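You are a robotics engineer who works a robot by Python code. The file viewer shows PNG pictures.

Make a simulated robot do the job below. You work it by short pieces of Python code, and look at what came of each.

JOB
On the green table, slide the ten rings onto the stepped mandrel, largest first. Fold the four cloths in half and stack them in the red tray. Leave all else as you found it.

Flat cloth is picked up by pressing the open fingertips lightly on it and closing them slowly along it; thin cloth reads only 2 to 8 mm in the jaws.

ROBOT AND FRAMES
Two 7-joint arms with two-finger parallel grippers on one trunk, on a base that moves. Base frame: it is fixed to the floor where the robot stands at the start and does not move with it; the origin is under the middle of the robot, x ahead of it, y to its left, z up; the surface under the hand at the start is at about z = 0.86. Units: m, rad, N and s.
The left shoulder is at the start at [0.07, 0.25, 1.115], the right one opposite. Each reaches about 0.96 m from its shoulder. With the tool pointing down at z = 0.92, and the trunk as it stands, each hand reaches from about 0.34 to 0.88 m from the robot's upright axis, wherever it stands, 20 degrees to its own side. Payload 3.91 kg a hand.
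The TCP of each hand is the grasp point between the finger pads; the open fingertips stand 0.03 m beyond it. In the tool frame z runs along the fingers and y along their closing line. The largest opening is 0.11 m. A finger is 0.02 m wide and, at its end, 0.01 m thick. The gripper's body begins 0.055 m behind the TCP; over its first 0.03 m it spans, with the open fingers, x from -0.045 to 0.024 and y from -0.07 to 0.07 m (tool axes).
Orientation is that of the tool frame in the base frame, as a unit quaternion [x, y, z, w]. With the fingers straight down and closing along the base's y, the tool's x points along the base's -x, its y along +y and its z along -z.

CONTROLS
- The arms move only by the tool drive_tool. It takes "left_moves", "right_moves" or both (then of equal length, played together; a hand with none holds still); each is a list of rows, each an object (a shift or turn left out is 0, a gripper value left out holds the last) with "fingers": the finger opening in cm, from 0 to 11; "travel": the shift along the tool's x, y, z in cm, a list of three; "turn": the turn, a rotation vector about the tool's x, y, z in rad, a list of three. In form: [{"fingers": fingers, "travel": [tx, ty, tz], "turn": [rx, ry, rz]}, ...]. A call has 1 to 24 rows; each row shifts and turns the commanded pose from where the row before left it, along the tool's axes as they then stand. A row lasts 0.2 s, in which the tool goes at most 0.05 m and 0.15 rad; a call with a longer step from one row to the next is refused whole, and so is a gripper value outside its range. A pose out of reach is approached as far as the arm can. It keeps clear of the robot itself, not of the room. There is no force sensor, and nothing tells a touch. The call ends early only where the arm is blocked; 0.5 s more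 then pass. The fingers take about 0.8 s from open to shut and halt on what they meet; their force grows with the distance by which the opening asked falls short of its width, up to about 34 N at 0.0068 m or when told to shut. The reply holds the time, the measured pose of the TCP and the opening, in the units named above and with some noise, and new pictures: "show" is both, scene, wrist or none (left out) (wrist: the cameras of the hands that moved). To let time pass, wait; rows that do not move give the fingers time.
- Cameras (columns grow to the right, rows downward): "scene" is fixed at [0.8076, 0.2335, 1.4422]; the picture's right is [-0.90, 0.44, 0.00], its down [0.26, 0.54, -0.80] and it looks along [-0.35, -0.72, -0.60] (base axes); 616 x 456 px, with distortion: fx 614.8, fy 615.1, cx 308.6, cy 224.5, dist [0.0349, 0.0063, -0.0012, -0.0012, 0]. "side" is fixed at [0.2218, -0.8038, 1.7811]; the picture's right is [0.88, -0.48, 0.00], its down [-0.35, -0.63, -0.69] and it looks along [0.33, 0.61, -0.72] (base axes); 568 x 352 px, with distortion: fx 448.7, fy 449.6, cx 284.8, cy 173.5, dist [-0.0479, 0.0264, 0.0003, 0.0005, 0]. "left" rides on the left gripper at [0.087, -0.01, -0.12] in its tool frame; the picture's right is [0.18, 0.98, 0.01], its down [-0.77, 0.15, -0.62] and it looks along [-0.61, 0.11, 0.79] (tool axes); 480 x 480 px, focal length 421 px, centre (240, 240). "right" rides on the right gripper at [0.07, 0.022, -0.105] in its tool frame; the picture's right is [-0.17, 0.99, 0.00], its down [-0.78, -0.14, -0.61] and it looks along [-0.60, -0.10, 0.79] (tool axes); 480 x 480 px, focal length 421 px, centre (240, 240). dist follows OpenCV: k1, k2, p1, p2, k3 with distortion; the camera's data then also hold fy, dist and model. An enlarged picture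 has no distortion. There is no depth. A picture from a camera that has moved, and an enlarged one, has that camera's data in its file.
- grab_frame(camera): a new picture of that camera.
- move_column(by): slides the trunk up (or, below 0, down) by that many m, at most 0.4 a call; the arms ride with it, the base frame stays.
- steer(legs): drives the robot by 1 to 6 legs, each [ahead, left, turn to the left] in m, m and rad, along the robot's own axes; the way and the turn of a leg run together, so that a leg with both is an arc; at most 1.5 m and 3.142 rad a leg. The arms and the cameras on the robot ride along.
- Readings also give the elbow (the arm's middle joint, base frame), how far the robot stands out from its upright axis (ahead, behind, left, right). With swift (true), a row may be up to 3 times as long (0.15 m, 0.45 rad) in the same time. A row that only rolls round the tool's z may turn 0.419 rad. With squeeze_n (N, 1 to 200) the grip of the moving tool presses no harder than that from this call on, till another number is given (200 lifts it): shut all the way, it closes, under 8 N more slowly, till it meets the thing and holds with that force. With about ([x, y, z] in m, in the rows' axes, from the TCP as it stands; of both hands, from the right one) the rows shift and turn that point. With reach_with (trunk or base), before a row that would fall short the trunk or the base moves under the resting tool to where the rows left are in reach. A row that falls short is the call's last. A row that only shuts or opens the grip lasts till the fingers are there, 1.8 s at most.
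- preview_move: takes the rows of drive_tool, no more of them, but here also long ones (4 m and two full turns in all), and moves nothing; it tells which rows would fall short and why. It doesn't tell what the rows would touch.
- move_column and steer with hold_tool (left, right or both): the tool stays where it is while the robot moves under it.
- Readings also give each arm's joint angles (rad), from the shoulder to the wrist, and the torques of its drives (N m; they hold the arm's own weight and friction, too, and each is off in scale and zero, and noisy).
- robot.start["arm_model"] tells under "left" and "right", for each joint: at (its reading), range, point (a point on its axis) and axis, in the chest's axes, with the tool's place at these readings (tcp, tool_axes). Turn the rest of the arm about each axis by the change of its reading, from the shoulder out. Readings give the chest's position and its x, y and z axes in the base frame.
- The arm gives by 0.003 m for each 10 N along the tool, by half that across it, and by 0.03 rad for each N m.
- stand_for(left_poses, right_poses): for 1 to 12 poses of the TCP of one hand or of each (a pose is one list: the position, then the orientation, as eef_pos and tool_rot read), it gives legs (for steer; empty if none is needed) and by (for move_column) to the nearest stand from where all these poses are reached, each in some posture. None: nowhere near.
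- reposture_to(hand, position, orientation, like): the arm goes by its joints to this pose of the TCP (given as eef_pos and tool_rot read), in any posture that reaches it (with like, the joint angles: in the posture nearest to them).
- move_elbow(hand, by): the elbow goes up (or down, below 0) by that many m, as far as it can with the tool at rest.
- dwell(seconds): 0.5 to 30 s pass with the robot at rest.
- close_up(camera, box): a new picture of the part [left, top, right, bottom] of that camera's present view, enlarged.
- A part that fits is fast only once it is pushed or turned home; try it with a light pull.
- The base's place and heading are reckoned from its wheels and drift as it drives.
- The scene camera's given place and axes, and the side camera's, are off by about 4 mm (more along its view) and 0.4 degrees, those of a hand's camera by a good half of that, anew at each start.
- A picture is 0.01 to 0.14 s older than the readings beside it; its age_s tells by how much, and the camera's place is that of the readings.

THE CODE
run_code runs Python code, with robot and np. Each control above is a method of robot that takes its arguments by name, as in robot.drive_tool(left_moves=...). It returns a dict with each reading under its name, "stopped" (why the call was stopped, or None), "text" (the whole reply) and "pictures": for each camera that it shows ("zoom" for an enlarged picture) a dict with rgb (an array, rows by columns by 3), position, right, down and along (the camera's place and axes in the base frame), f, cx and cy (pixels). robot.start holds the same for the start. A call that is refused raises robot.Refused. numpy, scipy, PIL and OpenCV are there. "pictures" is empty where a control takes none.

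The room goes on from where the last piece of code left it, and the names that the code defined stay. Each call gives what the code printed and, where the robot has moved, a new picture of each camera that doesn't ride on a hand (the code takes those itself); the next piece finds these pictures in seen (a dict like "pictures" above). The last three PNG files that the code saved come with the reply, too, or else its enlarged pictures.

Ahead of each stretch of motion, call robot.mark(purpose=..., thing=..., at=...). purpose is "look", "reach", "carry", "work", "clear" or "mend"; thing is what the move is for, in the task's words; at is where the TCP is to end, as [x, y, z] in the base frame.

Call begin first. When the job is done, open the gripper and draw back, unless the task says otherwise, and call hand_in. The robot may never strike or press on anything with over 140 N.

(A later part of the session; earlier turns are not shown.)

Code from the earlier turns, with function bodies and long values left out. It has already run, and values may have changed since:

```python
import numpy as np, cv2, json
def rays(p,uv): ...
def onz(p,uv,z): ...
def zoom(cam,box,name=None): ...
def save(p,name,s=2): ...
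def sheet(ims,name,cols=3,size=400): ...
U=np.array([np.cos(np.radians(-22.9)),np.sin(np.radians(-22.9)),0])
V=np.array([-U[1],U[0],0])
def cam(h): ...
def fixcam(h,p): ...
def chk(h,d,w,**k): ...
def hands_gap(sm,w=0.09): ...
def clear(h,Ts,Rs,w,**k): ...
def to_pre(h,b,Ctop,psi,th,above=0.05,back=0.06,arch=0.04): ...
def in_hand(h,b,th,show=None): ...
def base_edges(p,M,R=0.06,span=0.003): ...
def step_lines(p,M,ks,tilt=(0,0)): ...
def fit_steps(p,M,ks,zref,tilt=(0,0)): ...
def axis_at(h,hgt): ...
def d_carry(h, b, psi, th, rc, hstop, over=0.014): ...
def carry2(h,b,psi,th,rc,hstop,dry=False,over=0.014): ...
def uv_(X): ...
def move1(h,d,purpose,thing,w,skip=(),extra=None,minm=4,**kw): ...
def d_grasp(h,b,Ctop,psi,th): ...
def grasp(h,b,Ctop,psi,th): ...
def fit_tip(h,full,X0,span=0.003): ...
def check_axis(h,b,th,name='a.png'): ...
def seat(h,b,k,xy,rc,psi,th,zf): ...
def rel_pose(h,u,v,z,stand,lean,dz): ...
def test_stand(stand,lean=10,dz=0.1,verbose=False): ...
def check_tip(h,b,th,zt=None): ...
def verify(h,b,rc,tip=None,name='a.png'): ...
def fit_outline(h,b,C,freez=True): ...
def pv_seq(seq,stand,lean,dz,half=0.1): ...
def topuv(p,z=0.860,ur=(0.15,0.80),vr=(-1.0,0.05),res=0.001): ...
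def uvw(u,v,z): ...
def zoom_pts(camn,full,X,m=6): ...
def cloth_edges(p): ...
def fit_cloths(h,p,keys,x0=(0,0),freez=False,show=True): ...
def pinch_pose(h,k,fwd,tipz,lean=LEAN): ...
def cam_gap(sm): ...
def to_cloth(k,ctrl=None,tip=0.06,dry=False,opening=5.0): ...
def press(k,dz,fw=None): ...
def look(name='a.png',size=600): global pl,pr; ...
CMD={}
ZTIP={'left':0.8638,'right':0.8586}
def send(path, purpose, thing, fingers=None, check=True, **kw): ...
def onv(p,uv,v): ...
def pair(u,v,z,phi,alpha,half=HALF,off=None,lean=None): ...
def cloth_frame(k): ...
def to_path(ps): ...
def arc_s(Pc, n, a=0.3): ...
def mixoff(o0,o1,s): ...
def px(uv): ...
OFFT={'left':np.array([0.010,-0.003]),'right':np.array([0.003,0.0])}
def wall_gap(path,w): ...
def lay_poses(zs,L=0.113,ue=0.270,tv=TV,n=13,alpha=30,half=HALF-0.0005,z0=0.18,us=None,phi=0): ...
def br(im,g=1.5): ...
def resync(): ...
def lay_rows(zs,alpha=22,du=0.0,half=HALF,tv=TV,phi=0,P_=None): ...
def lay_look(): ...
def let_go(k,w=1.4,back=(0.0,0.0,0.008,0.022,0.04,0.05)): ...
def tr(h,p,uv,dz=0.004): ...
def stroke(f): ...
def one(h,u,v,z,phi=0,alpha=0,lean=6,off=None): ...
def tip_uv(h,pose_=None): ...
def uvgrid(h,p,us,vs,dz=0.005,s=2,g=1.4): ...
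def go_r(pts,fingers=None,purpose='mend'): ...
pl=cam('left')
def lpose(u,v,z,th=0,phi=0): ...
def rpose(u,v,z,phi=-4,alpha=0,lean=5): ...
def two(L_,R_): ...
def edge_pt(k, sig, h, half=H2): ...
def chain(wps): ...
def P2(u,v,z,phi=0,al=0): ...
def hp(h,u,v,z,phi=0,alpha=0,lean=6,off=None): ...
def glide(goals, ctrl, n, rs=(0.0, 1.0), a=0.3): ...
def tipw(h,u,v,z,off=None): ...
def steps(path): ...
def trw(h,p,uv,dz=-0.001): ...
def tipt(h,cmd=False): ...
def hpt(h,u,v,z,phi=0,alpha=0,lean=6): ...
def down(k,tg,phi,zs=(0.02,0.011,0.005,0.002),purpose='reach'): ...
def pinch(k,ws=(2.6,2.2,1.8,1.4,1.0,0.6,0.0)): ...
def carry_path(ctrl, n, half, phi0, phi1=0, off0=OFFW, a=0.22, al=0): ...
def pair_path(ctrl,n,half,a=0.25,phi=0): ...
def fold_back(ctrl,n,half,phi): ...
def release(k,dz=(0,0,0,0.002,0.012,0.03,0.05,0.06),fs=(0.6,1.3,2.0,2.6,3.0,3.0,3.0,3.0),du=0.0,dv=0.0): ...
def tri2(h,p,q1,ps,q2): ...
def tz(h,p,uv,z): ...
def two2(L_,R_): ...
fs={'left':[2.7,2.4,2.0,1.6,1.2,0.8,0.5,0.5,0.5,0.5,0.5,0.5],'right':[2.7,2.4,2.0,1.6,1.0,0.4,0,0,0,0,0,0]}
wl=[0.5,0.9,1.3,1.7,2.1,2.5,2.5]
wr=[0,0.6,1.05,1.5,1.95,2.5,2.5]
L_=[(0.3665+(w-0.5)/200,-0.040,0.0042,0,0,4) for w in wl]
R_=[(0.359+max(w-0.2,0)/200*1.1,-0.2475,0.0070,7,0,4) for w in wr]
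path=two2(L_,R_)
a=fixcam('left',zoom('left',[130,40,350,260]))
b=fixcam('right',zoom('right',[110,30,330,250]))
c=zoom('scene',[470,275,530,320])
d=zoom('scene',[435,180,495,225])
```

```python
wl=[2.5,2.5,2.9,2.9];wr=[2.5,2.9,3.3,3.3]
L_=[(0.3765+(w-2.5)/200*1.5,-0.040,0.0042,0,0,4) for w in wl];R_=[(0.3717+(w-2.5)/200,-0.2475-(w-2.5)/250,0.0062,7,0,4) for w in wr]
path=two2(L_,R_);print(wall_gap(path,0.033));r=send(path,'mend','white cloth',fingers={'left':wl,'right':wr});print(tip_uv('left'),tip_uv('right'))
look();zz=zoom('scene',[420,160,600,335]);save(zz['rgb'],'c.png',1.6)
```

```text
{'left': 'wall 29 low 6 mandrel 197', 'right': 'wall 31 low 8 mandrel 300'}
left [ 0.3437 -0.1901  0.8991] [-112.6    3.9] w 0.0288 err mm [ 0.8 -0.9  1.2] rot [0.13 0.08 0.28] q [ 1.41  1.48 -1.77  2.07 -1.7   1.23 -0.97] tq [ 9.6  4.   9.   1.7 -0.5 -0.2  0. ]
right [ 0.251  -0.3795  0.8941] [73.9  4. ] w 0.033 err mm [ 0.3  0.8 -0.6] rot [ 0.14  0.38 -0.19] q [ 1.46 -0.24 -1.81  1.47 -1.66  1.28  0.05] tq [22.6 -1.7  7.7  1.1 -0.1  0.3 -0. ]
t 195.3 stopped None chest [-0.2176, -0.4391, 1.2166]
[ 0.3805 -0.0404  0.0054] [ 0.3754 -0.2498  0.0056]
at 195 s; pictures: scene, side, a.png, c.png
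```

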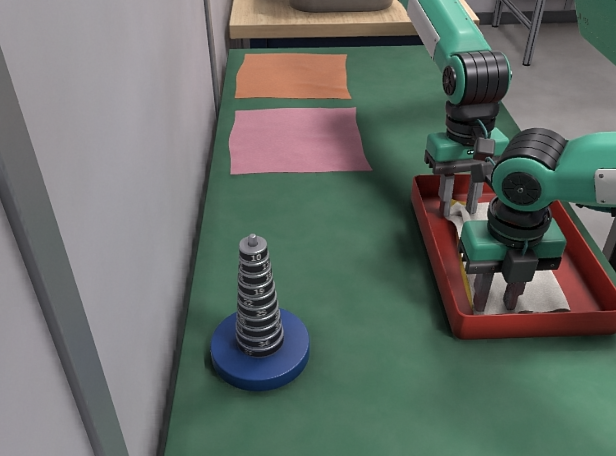

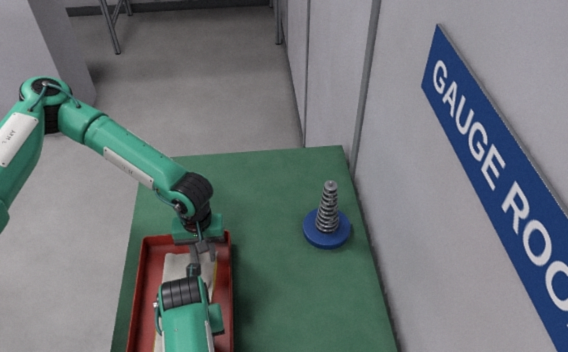

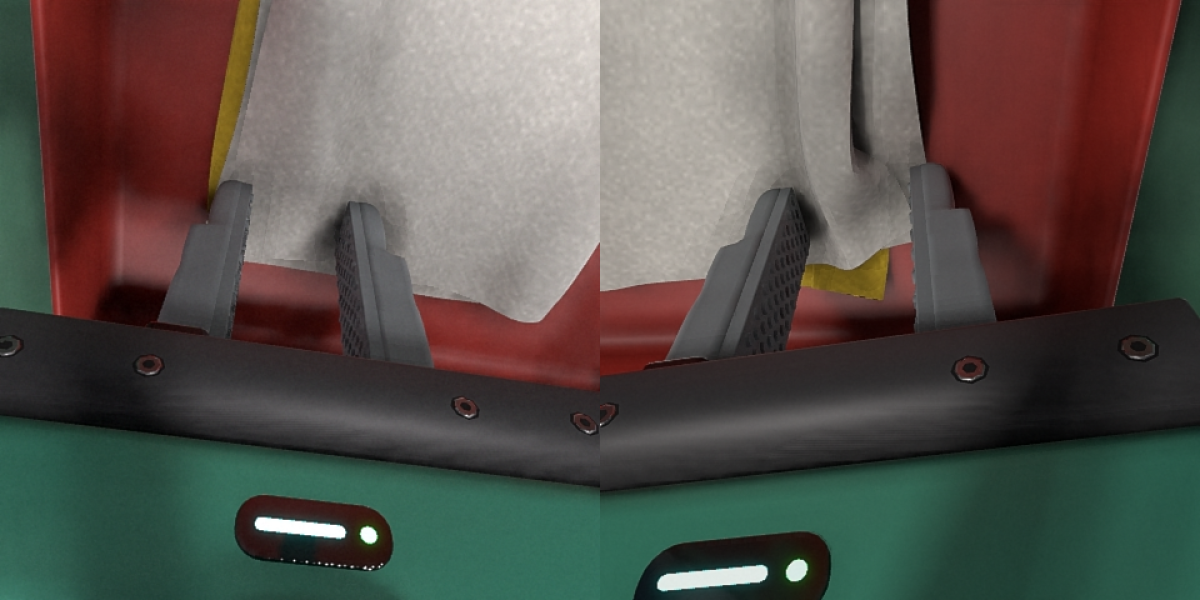

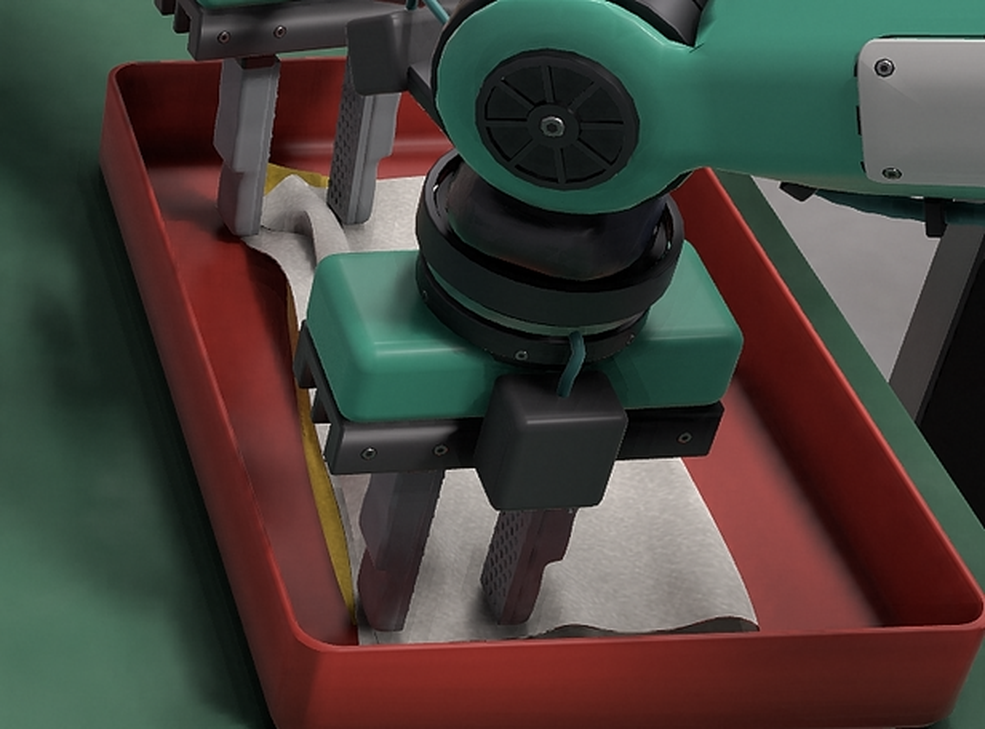

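```python
dz=(0.005,0.018,0.04,0.065,0.085,0.095)
path={h:([CMD[h][0]+[0,0,z]+(V*(-0.012 if h=='left' else -0.006)+U*0.012)*(z/dz[-1])**2 for z in dz],[CMD[h][1]]*len(dz)) for h in('left','right')}
print(cam_gap(path).min(),hands_gap(path,0.03))
path={h:([CMD[h][0]+[0,0,z]+(V*(-0.006 if h=='left' else -0.006)+U*0.012)*(z/dz[-1])**2 for z in dz],[CMD[h][1]]*len(dz)) for h in('left','right')}
r=send(path,'clear','white cloth');look();zz=zoom('scene',[420,160,600,335]);save(zz['rgb'],'c.png',1.6)
```

```text
0.058 0.017
left [ 0.3524 -0.2005  0.9934] [-112.6    3.9] w 0.029 err mm [ 0.8 -1.1  0.5] rot [0.13 0.08 0.28] q [ 1.52  1.5  -1.61  2.1  -1.56  1.46 -0.96] tq [11.   1.2 10.4  0.9 -0.3 -0.   0. ]
right [ 0.2602 -0.3905  0.9891] [73.9  4. ] w 0.033 err mm [ 0.8  0.  -0.6] rot [ 0.05  0.31 -0.19] q [ 1.59 -0.2  -1.68  1.52 -1.55  1.39  0.03] tq [24.  -1.3  8.8 -0.2 -0.  -0.   0. ]
t 196.9 stopped None chest [-0.2171, -0.4393, 1.2165]
at 197 s; pictures: scene, side, a.png, c.png
```

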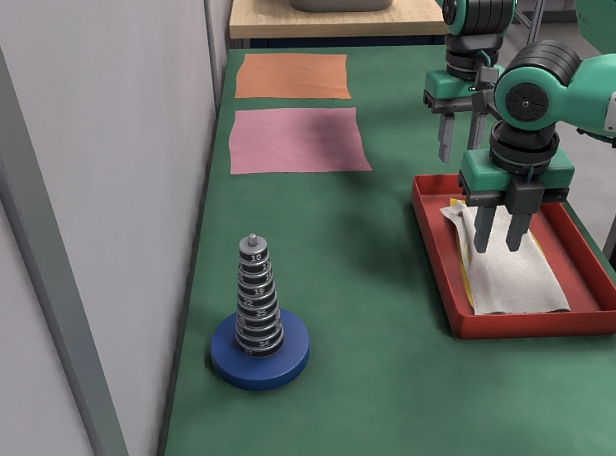

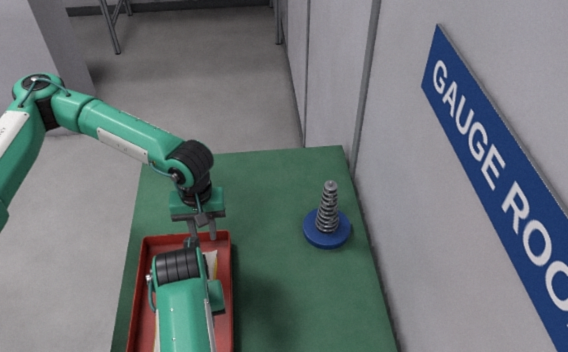

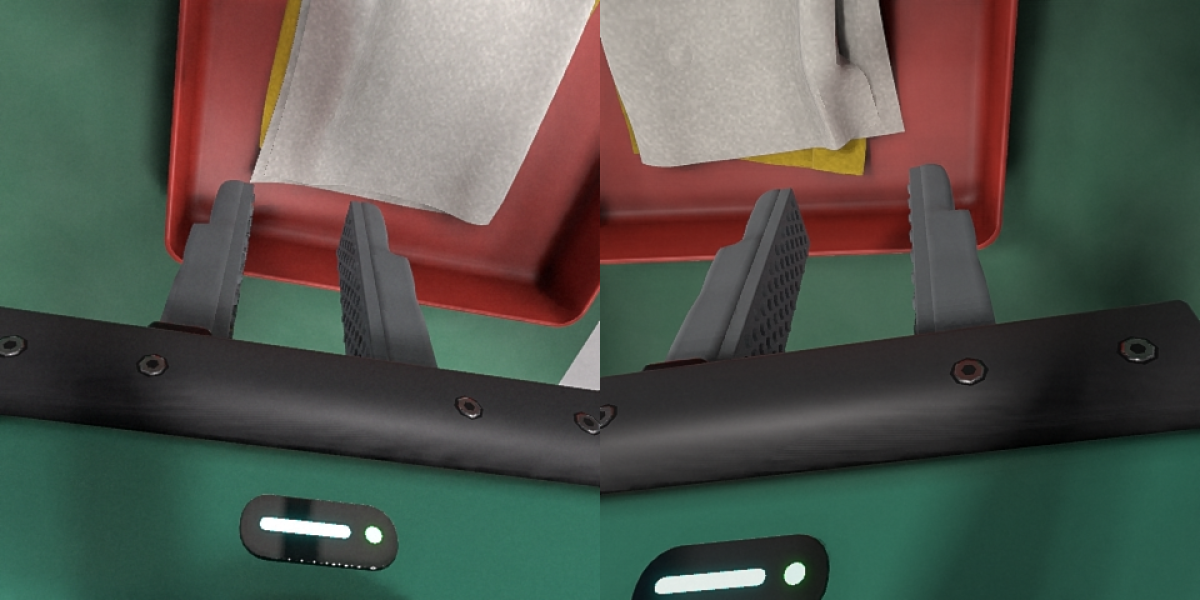

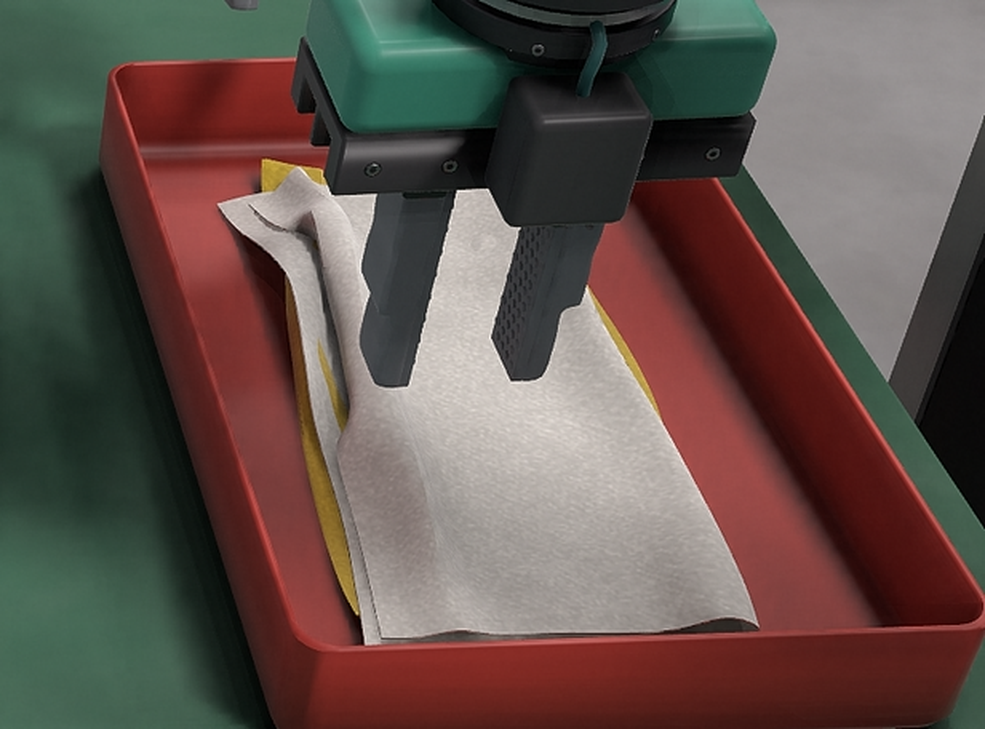

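```python
b=fixcam('right',zoom('right',[130,0,270,140]));d=zoom('scene',[432,185,492,230]);e=zoom('scene',[440,215,520,295])
sheet([br(x['rgb'],1.0) for x in(b,d,e)],'a.png',cols=2,size=600);print(e['rgb'].shape)
```

```text
(456, 616, 3)
at 197 s; pictures: a.png
```

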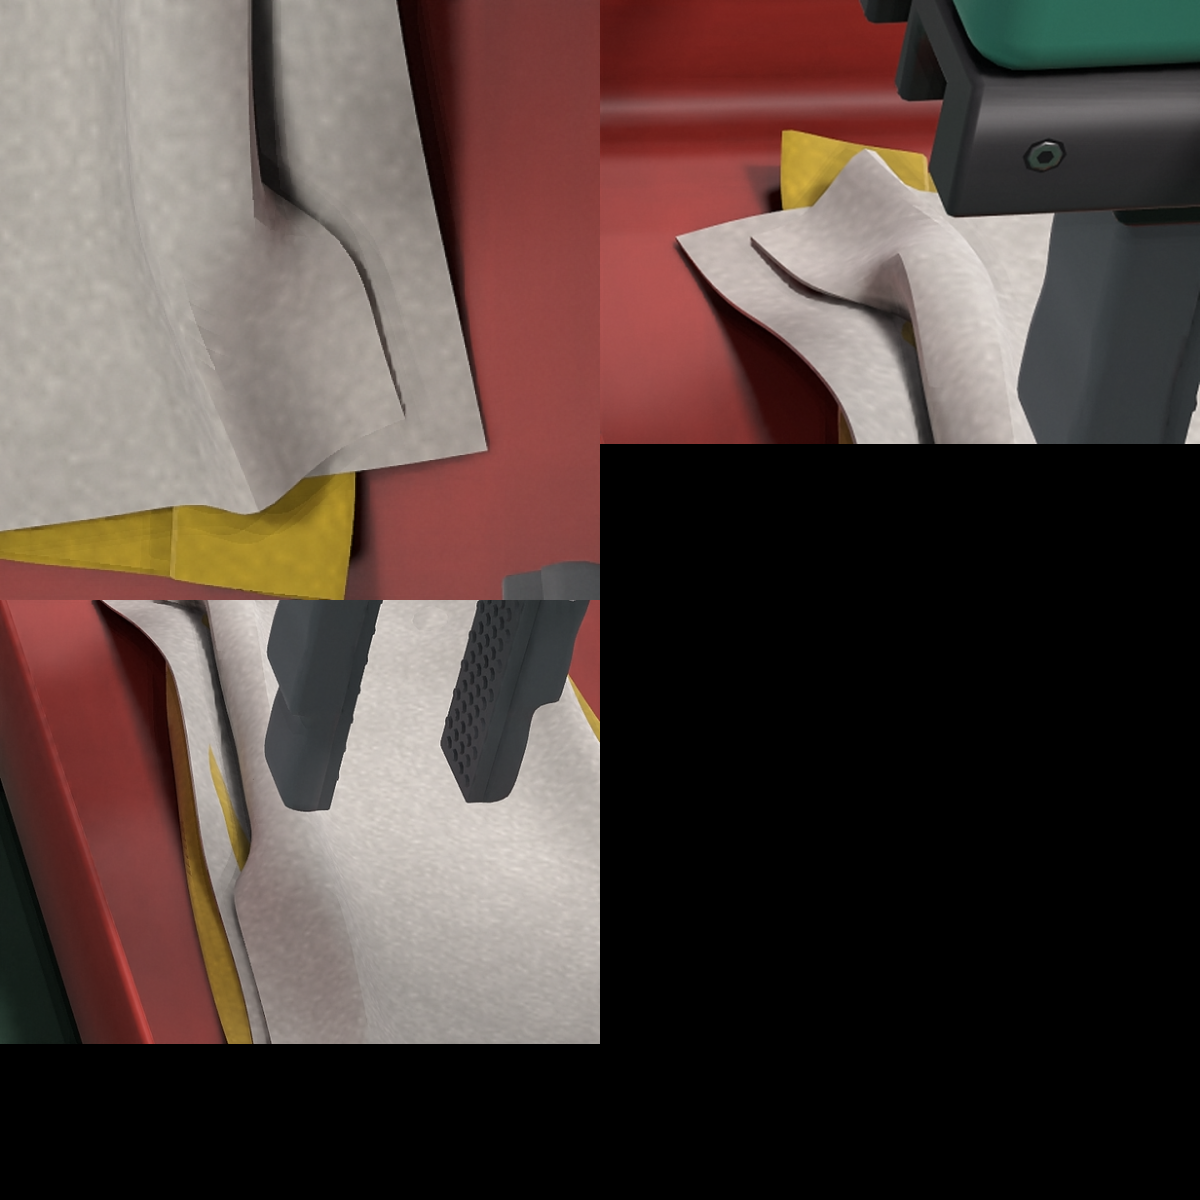

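```python
for n,q1,q2 in(('crest end',(256,513),(268,150)),('knee',(255,217),(298,255)),('upper corner',(405,415),(152,240)),('lower corner',(487,450),(77,238)),('edge bend',(345,245),(215,292)),('edge in',(263,182),(305,315)),('yellow corner',(343,612),(183,130))):
    print(n,tri2('right',b,q1,d,q2))
print(tz('right',b,[(125,0),(135,200),(170,300),(215,400),(200,507),(248,0),(397,0)],0.018))
print(uv_(onz(e,np.array([(250,240),(236,300),(213,145),(170,70)])*616/600,0.875)).round(4))
```

```text
crest end ([0.3712, -0.2641, 0.0208], np.float64(0.0001))
knee ([0.3759, -0.2288, 0.0254], np.float64(0.0001))
upper corner ([0.3902, -0.2561, 0.0092], np.float64(0.0002))
lower corner ([0.4004, -0.2622, 0.0056], np.float64(0.0004))
edge bend ([0.3849, -0.2344, 0.0143], np.float64(0.0011))
edge in ([0.376, -0.2268, 0.0154], np.float64(0.0022))
yellow corner ([0.3802, -0.2803, 0.0138], np.float64(0.0))
[[0.3634, -0.2073], [0.3612, -0.2275], [0.3636, -0.2387], [0.3674, -0.2506], [0.3637, -0.2638], [0.3769, -0.208], [0.3933, -0.2089]]
[[ 0.3867 -0.1283]
 [ 0.3964 -0.1055]
 [ 0.3863 -0.1674]
 [ 0.3897 -0.2004]]
at 197 s; pictures: none, as the robot has not moved
```

```python
def go_h(h,pts,fingers,purpose,thing):
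    ps=[hp(h,*p) for p in pts];path={h:([p[0] for p in ps],[p[1] for p in ps])}
    full={k:([CMD[k][0]]*len(ps),[CMD[k][1]]*len(ps)) for k in CMD};full.update(path);print(wall_gap(path,0.033),'cams',cam_gap(full).min(),hands_gap(path,0.03),steps(path))
    r=send(path,purpose,thing,fingers=fingers);print(tip_uv(h));return r
pts=[(0.384,-0.255,0.088,7,0,4),(0.377,-0.252,0.062,7,0,4),(0.372,-0.2505,0.038,7,0,4),(0.370,-0.2495,0.022,7,0,4),(0.370,-0.2495,0.015,7,0,4)]+[(0.370,-0.2495,0.0125,7,0,4)]*8
r=go_h('right',pts,[3.3,3.0,2.7,2.7,2.7,2.7,2.2,1.7,1.2,0.7,0.0,0,0],'mend','white cloth')
b=fixcam('right',zoom('right',[110,0,330,220]));d=zoom('scene',[432,185,492,230]);sheet([b['rgb'],d['rgb']],'a.png',cols=2,size=600)
```

```text
{'right': 'wall 34 low 14 mandrel 300'} cams 0.068 0.022 {'right': (np.float64(0.027), 0.0)}
left [ 0.3524 -0.2003  0.9929] [-112.6    3.9] w 0.029  q [ 1.52  1.5  -1.61  2.1  -1.57  1.46 -0.96] tq [10.7  1.7 10.5  1.2 -0.4  0.1  0. ]
right [ 0.2462 -0.3758  0.9001] [74.1  4.1] w 0.002 err mm [ 0.3  1.2 -0.9] rot [ 0.19  0.12 -0.03] q [ 1.47 -0.24 -1.8   1.49 -1.66  1.28  0.07] tq [23.6 -2.3  8.9  1.3 -0.1 -0.   0. ]
t 200.8 stopped None chest [-0.217, -0.4391, 1.2163]
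[ 0.3697 -0.2482  0.0116]
at 201 s; pictures: scene, side, a.png
```

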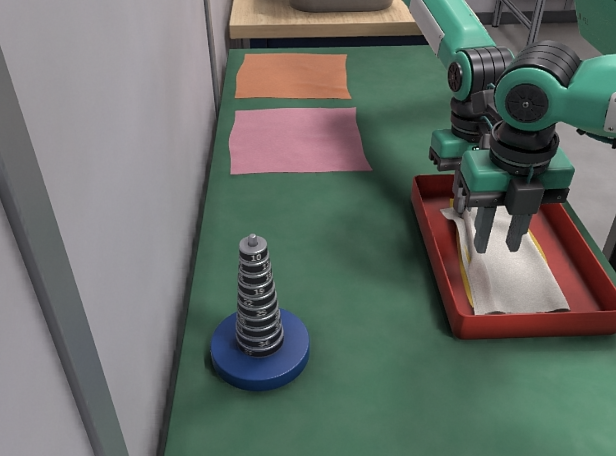

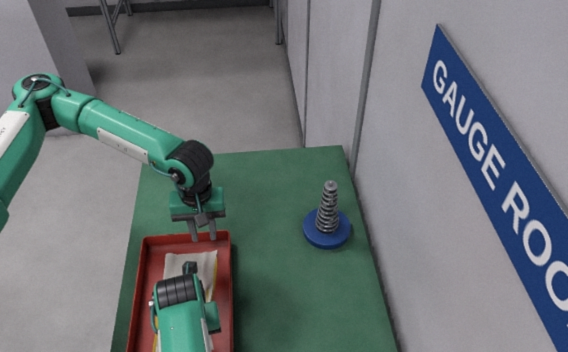

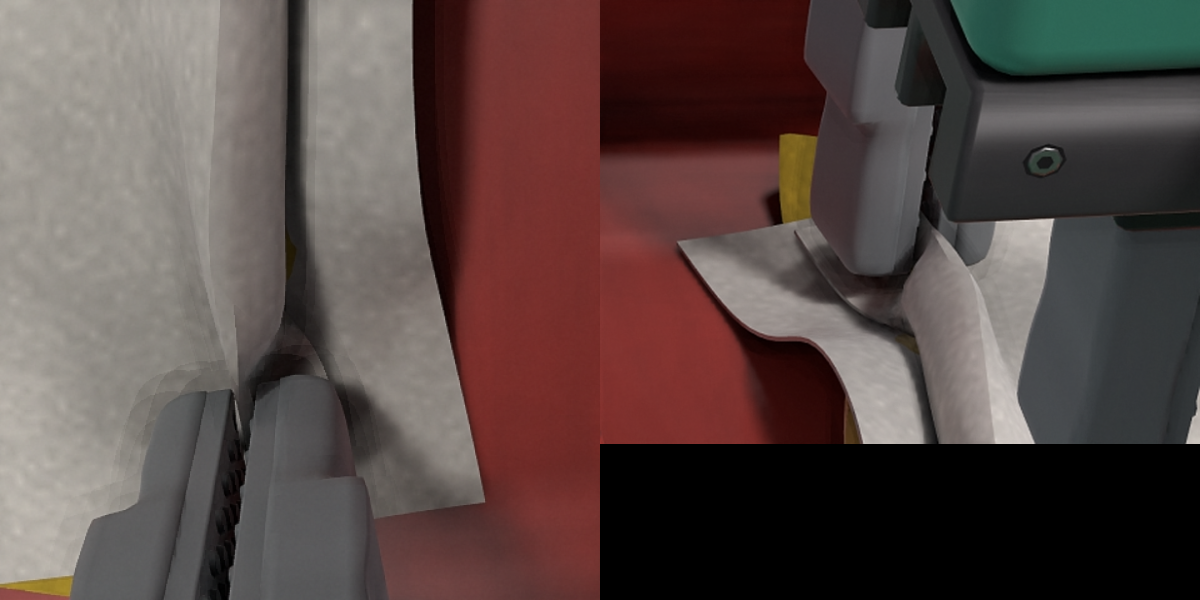

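```python
Q,s=arc_s(np.array([[0.370,-0.2495,0.0125],[0.369,-0.249,0.04],[0.355,-0.245,0.06],[0.342,-0.241,0.074]]),7)
pts=[(*q,7-5*t,-22*t,4+2*t) for q,t in zip(Q,s)]
r=go_h('right',pts,None,'mend','white cloth');look();zz=zoom('scene',[420,160,600,335]);save(zz['rgb'],'c.png',1.6)
```

```text
{'right': 'wall 34 low 17 mandrel 307'} cams 0.108 0.064 {'right': (np.float64(0.014), 0.075)}
left [ 0.3526 -0.2002  0.9928] [-112.7    3.8] w 0.029  q [ 1.52  1.5  -1.61  2.1  -1.57  1.46 -0.96] tq [11.2  1.2  9.9  1.2 -0.3 -0.   0.1]
right [ 0.2134 -0.354   0.9593] [69.   6.2] w 0.002 err mm [ 0.9  1.2 -1. ] rot [-0.11  0.37 -0.23] q [ 1.65 -0.33 -1.83  1.73 -1.94  1.37  0.53] tq [20.4  0.8  8.7 -0.1 -0.5  0.2  0.1]
t 202.7 stopped None chest [-0.2172, -0.4387, 1.2163]
[ 0.3423 -0.2397  0.073 ]
at 203 s; pictures: scene, side, a.png, c.png
```

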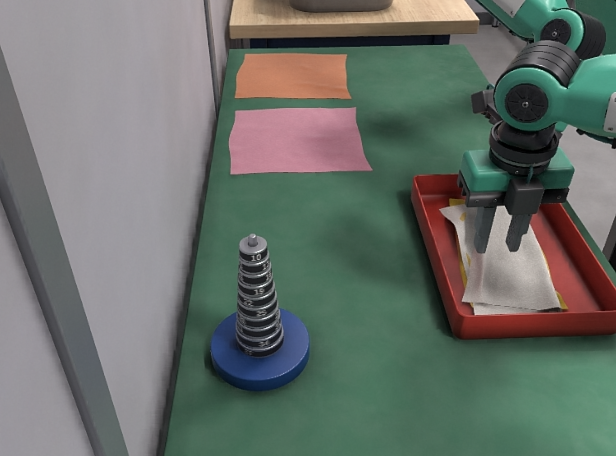

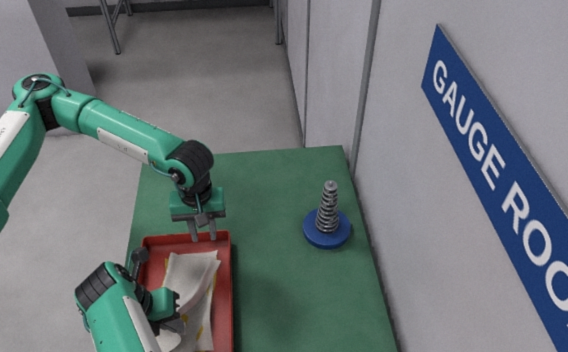

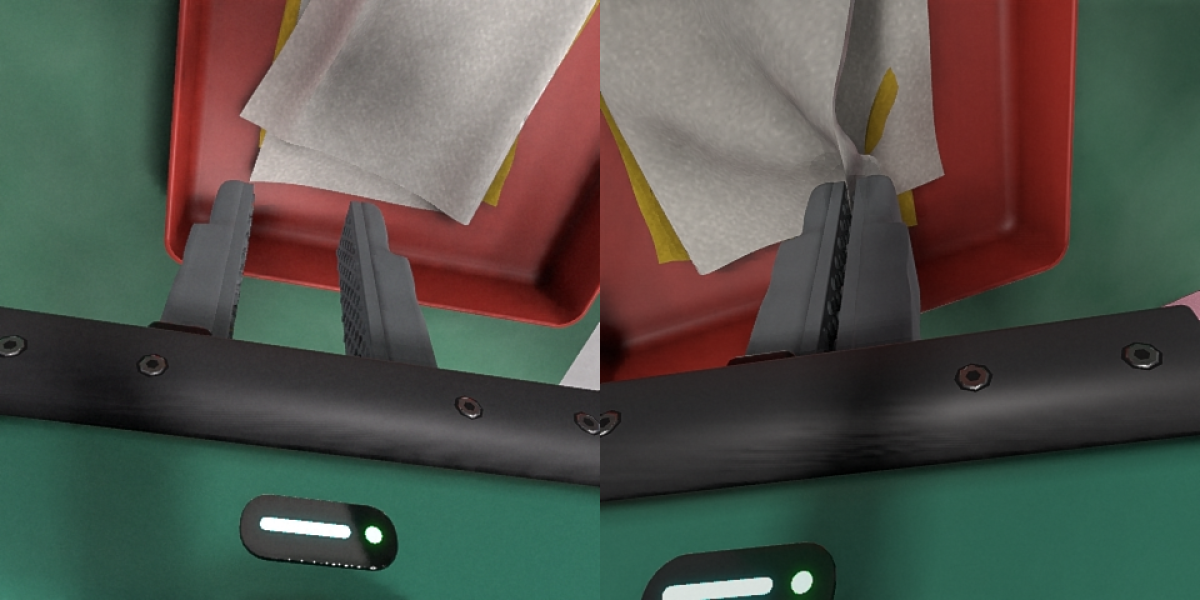

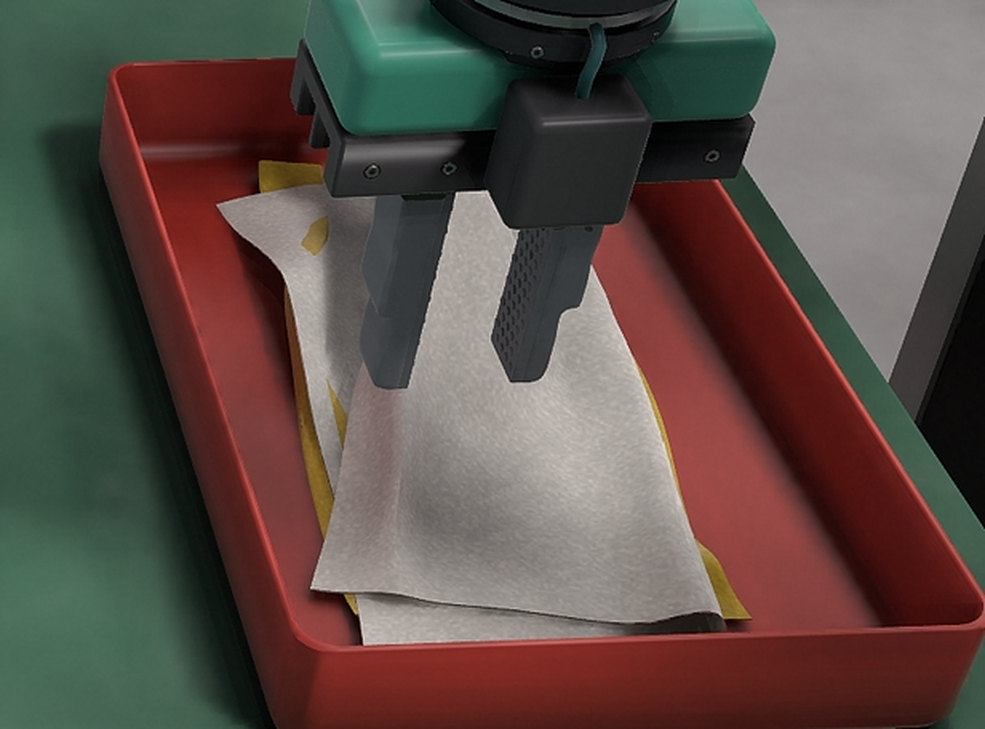

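```python
zs=zoom('side',[140,240,240,352]);b=zoom('right',[110,0,330,220]);sheet([zs['rgb'],b['rgb']],'a.png',cols=2,size=700)
print(tr('left',pl,[(240,115),(250,181),(467,224)],0.012))
```

```text
[[0.4194, -0.0519], [0.4109, -0.0218], [0.2992, -0.0192]]
at 203 s; pictures: a.png
```

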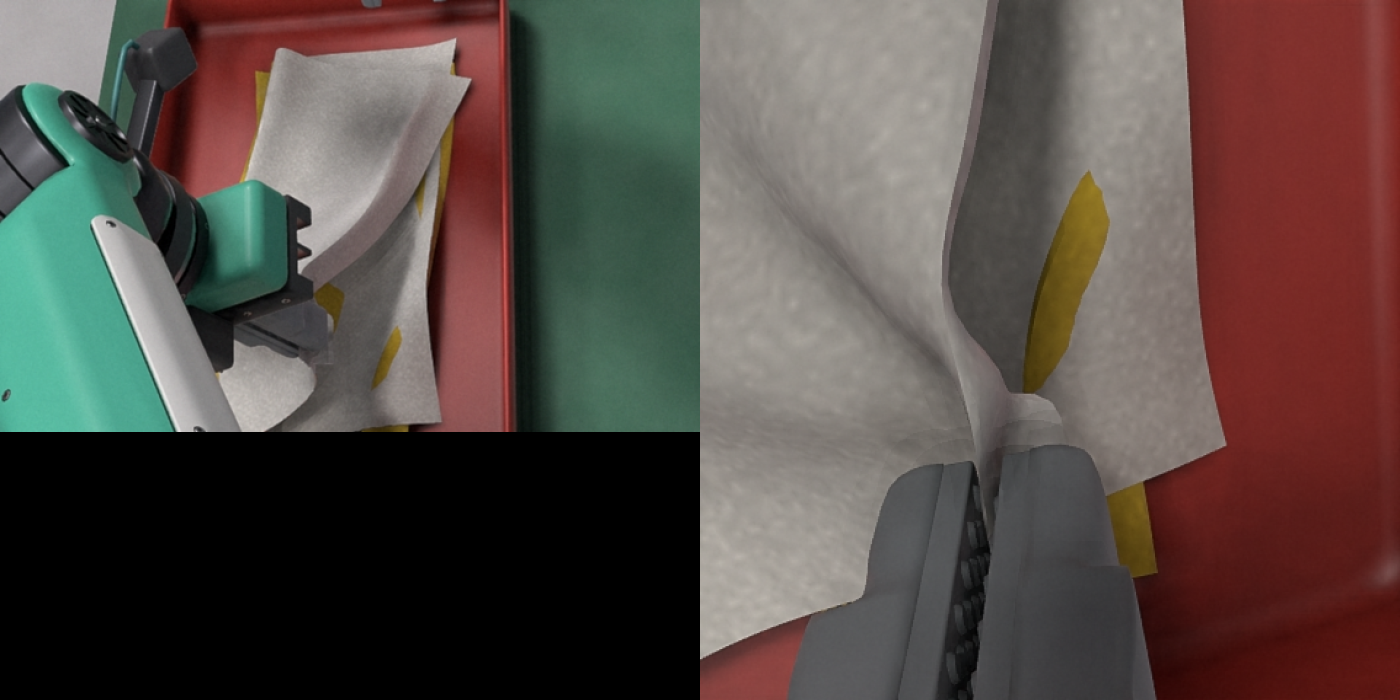

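```python
Q,s=arc_s(np.array([[0.342,-0.241,0.074],[0.362,-0.243,0.068],[0.38,-0.246,0.056],[0.386,-0.247,0.044]]),6)
pts=[(*q,2,-22-12*t,6) for q,t in zip(Q,s)]
r=go_h('right',pts,None,'mend','white cloth');look();zs=zoom('side',[140,240,240,352]);zz=zoom('scene',[420,160,600,335]);sheet([zs['rgb'],zz['rgb']],'c.png',cols=2,size=750)
```

```text
{'right': 'wall 34 low 30 mandrel 343'} cams 0.125 0.082 {'right': (np.float64(0.012), 0.046)}
left [ 0.3524 -0.2002  0.9927] [-112.6    3.9] w 0.029  q [ 1.52  1.5  -1.61  2.1  -1.57  1.45 -0.96] tq [10.9  1.7 10.7  1.2 -0.3  0.   0. ]
right [ 0.2454 -0.3752  0.9262] [69.   7.4] w 0.002 err mm [-0.1  0.7 -1.1] rot [0.12 0.05 0.01] q [ 1.59 -0.34 -1.94  1.72 -2.19  1.41  0.58] tq [21.1 -0.5  8.5  0.6 -0.6  0.4  0. ]
t 204.5 stopped None chest [-0.2176, -0.439, 1.2184]
[ 0.3856 -0.2464  0.0428]
at 205 s; pictures: scene, side, a.png, c.png
```

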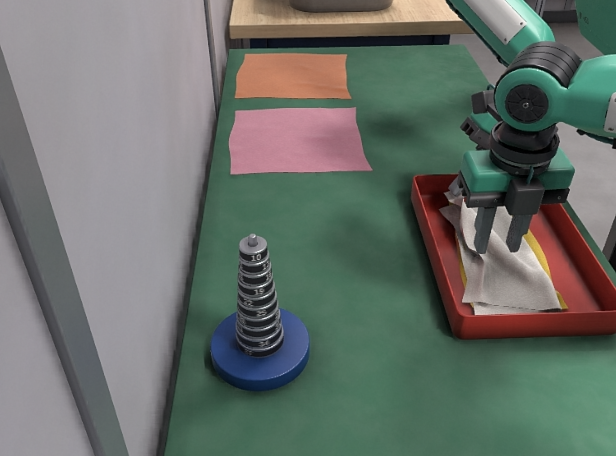

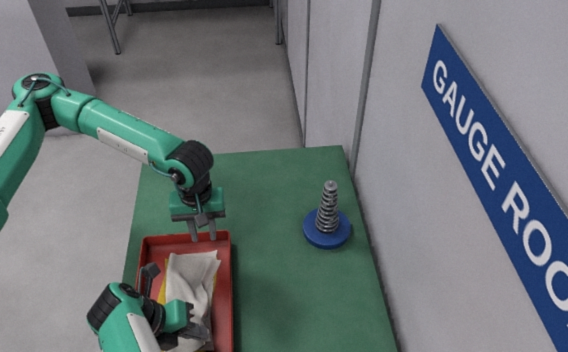

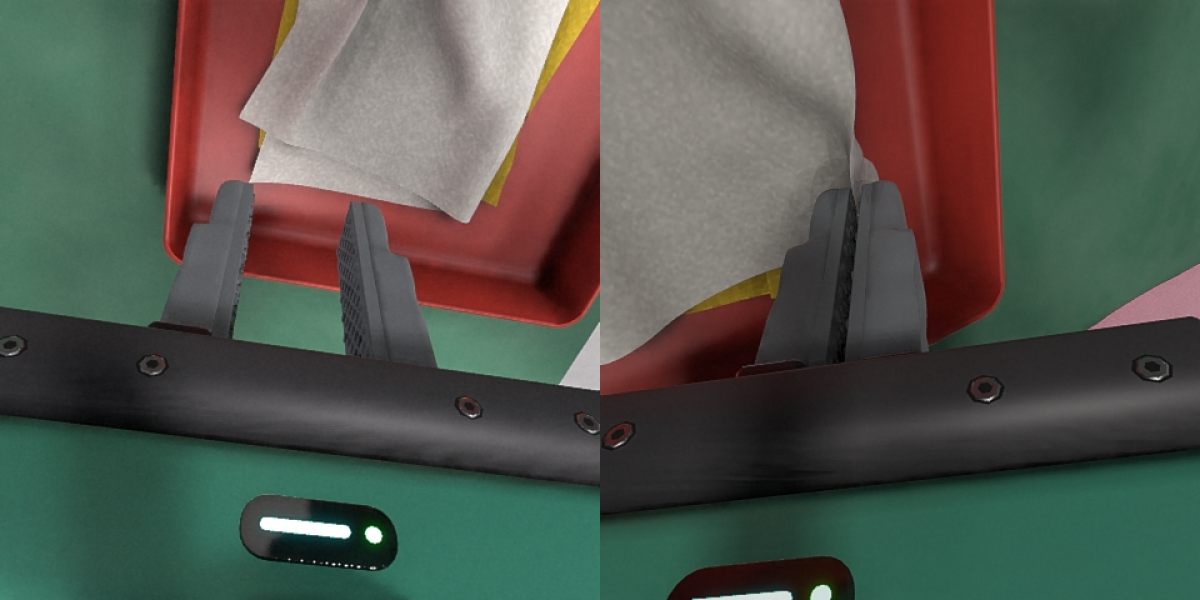

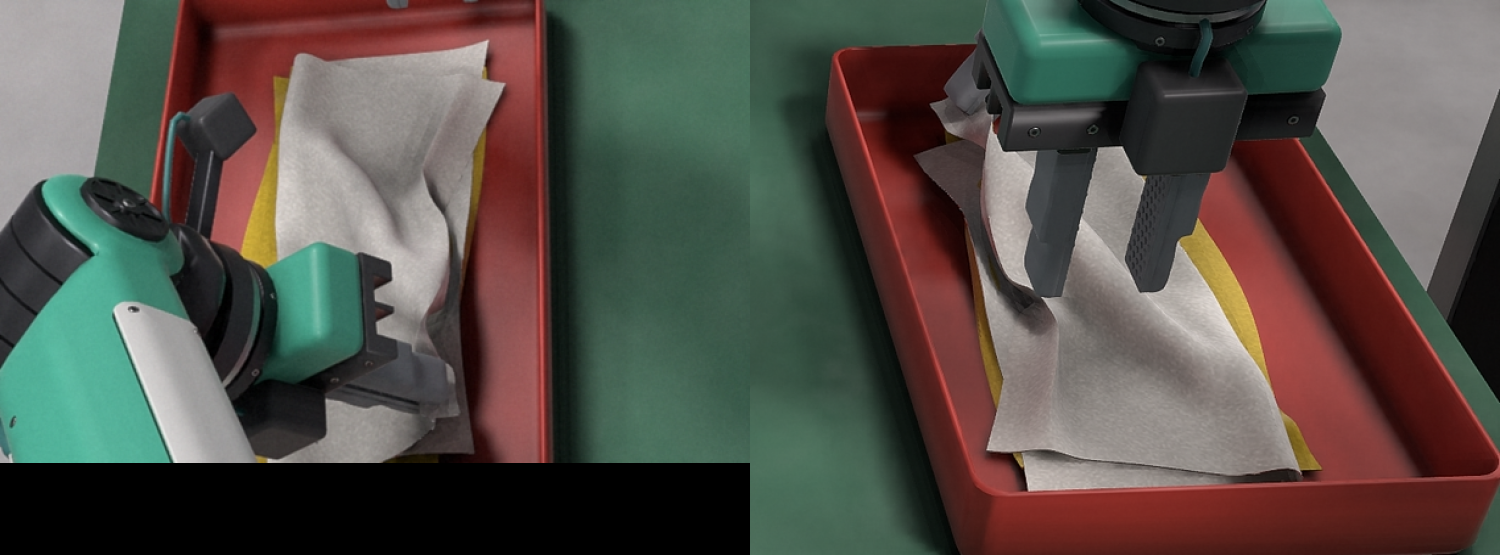

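```python
a=fixcam('left',zoom('left',[160,0,320,160]));c=zoom('scene',[450,265,515,318]);zs=zoom('side',[185,242,235,292])
sheet([a['rgb'],c['rgb'],zs['rgb']],'a.png',cols=2,size=600);print(zs['rgb'].shape)
```

```text
(351, 568, 3)
at 205 s; pictures: a.png
```

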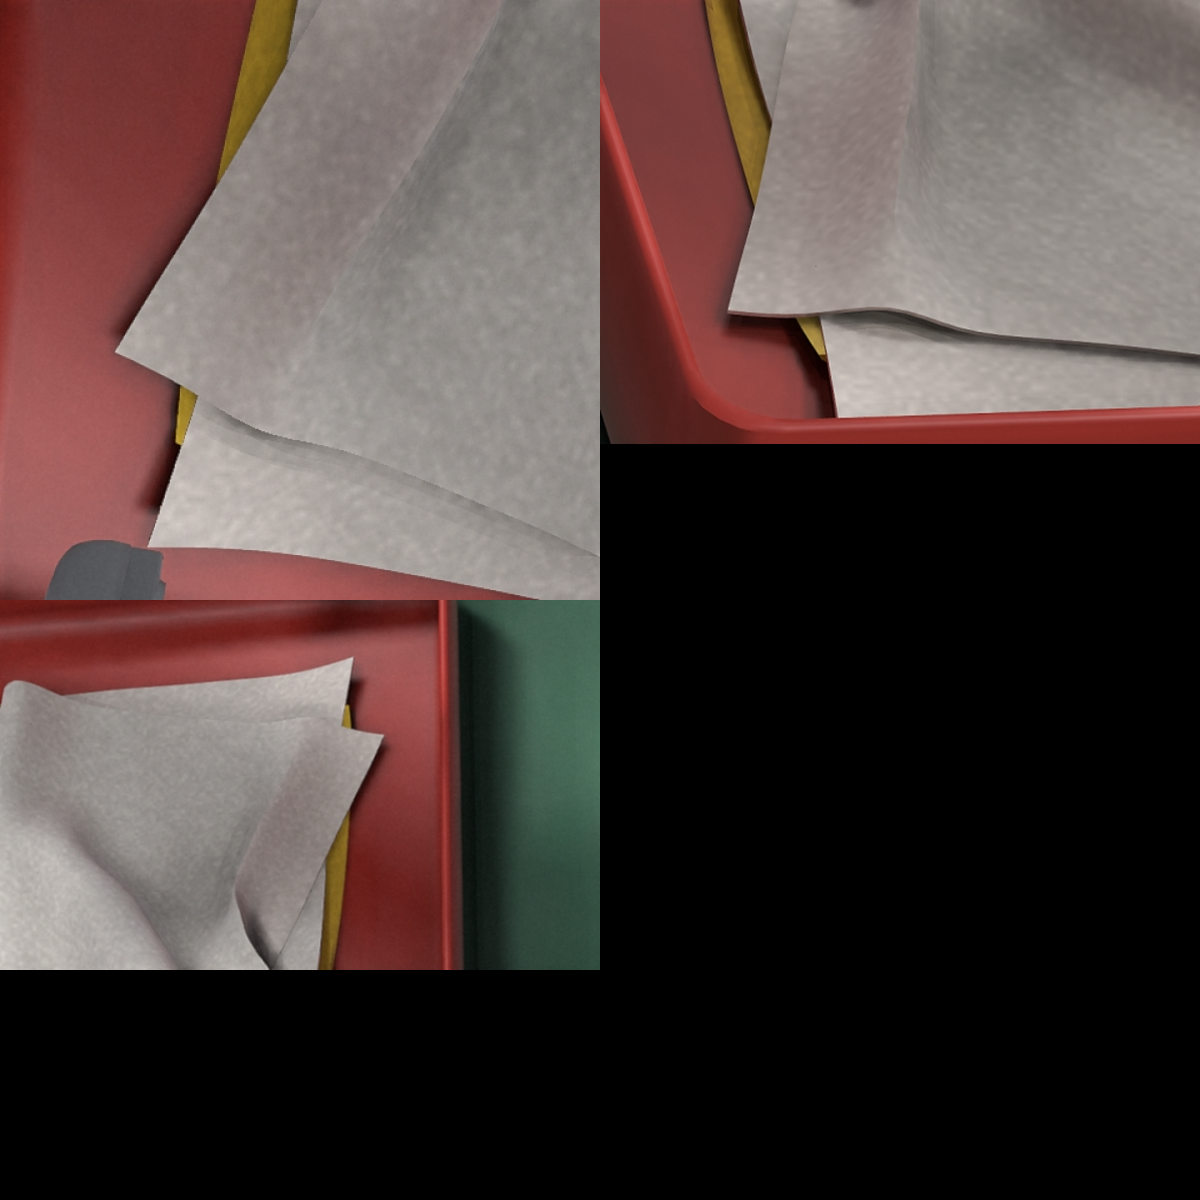

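```python
print('corner',tri2('left',a,(115,351),c,(128,312)),'crest',tri2('left',a,(268,436),c,(280,309)),'yellow end',tri2('left',a,(176,442),c,(222,355)))
for z in(0.005,0.010):print(z,'upper edge',tz('left',a,[(115,351),(165,265),(217,183),(287,60)],z),'\n yellow',tz('left',a,[(176,442),(180,385),(217,183),(253,0)],z),'\n lower',tz('left',a,[(148,547),(197,397),(287,60)],z))
print(tip_uv('left'))
```

```text
corner ([0.4199, -0.0493, 0.0071], np.float64(0.0012)) crest ([0.3949, -0.0425, 0.0127], np.float64(0.0021)) yellow end ([0.4087, -0.0376, 0.0086], np.float64(0.0017))
0.005 upper edge [[0.42, -0.0487], [0.4142, -0.0627], [0.4083, -0.0753], [0.4011, -0.0929]] 
 yellow [[0.4088, -0.0364], [0.4094, -0.0454], [0.4083, -0.0753], [0.4071, -0.0992]] 
 lower [[0.4108, -0.0181], [0.4065, -0.0441], [0.4011, -0.0929]]
0.01 upper edge [[0.4197, -0.0502], [0.414, -0.0638], [0.4082, -0.0762], [0.4012, -0.0934]] 
 yellow [[0.4087, -0.0381], [0.4094, -0.0469], [0.4082, -0.0762], [0.407, -0.0996]] 
 lower [[0.4107, -0.0202], [0.4065, -0.0456], [0.4012, -0.0934]]
[ 0.3925 -0.0463  0.099 ]
at 205 s; pictures: none, as the robot has not moved
```

```python
Q,s=arc_s(np.array([[0.3917,-0.046,0.099],[0.41,-0.052,0.07],[0.4215,-0.056,0.04],[0.4212,-0.056,0.010]]),7)
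pts=[(*q,0,-15*min(1,t*1.3),4-1*t) for q,t in zip(Q,s)]+[(0.4212,-0.056,0.006,0,-15,3),(0.4212,-0.056,0.0035,0,-15,3)]
ps=[hp('left',*p) for p in pts];print(wall_gap({'left':([p[0] for p in ps],[p[1] for p in ps])},0.0))
r=go_h('left',pts,[2.0,1.0,0,0,0,0,0,0,0],'mend','white cloth')
a=fixcam('left',zoom('left',[140,30,360,250]));c=zoom('scene',[450,265,515,318]);zs=zoom('side',[140,240,240,352])
sheet([a['rgb'],c['rgb'],zs['rgb']],'a.png',cols=2,size=600)
```

```text
{'left': 'wall 10 low 2 mandrel 181'}
{'left': 'wall 0 low -2 mandrel 181'} cams 0.09 0.046 {'left': (np.float64(0.018), 0.065)}
left [ 0.3688 -0.2187  0.8988] [-112.8    2.8] w 0.0 err mm [ 1.1 -1.   2.6] rot [ 0.27 -0.    0.19] q [ 1.33  1.48 -1.71  2.13 -1.95  1.03 -0.83] tq [ 8.   4.1  7.3  1.2 -0.5 -0.3  0.1]
right [ 0.2452 -0.3749  0.927 ] [69.   7.4] w 0.002  q [ 1.6  -0.34 -1.94  1.72 -2.19  1.41  0.58] tq [20.2 -1.   7.8  0.2 -0.7  0.2  0. ]
t 206.5 stopped None chest [-0.2181, -0.4391, 1.2182]
[ 0.4225 -0.0564  0.006 ]
at 207 s; pictures: scene, side, a.png
```

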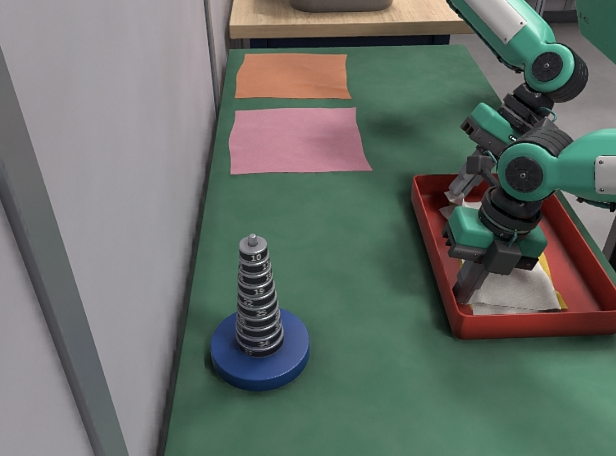

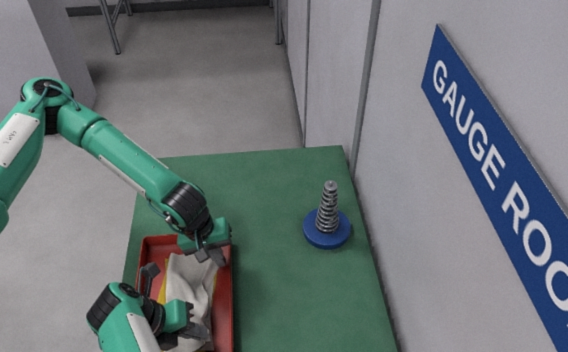

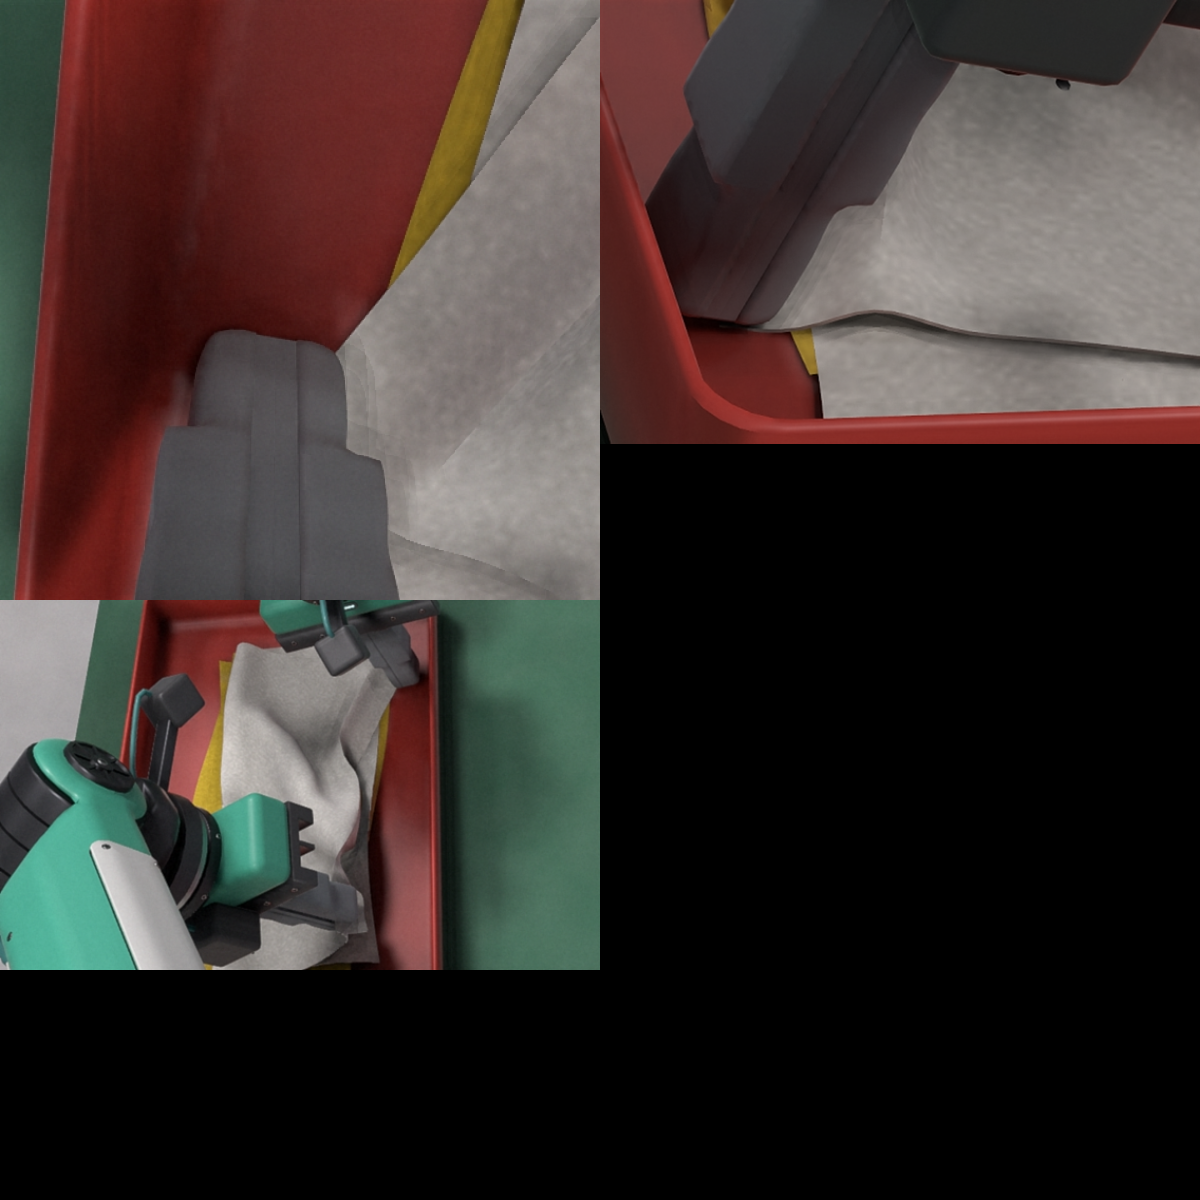

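```python
pts=[(0.4214,-0.056+d,0.0046,0,-15,3) for d in(0.001,0.004,0.009,0.014,0.019,0.023,0.026)]
r=go_h('left',pts,None,'mend','white cloth')
a=fixcam('left',zoom('left',[140,0,440,300]));c=zoom('scene',[420,160,600,335]);zs=zoom('side',[140,240,240,352]);b=cam('right')
sheet([a['rgb'],b['rgb'],c['rgb'],zs['rgb']],'a.png',cols=2,size=700)
```

```text
{'left': 'wall 0 low -1 mandrel 178'} cams 0.092 0.047 {'left': (np.float64(0.005), 0.0)}
left [ 0.3787 -0.1948  0.899 ] [-112.8    2.9] w 0.0 err mm [ 0.7 -1.   1.7] rot [0.21 0.09 0.18] q [ 1.32  1.52 -1.7   2.09 -1.91  1.01 -0.92] tq [ 8.6  5.9  9.   1.4 -0.6  0.  -0. ]
right [ 0.2455 -0.3749  0.9268] [69.   7.4] w 0.002  q [ 1.6  -0.34 -1.94  1.71 -2.19  1.41  0.58] tq [20.6 -0.3  8.2  0.  -0.6  0.5  0.1]
t 208.2 stopped None chest [-0.2179, -0.4391, 1.218]
[ 0.4223 -0.0306  0.0062]
at 208 s; pictures: scene, side, a.png
```

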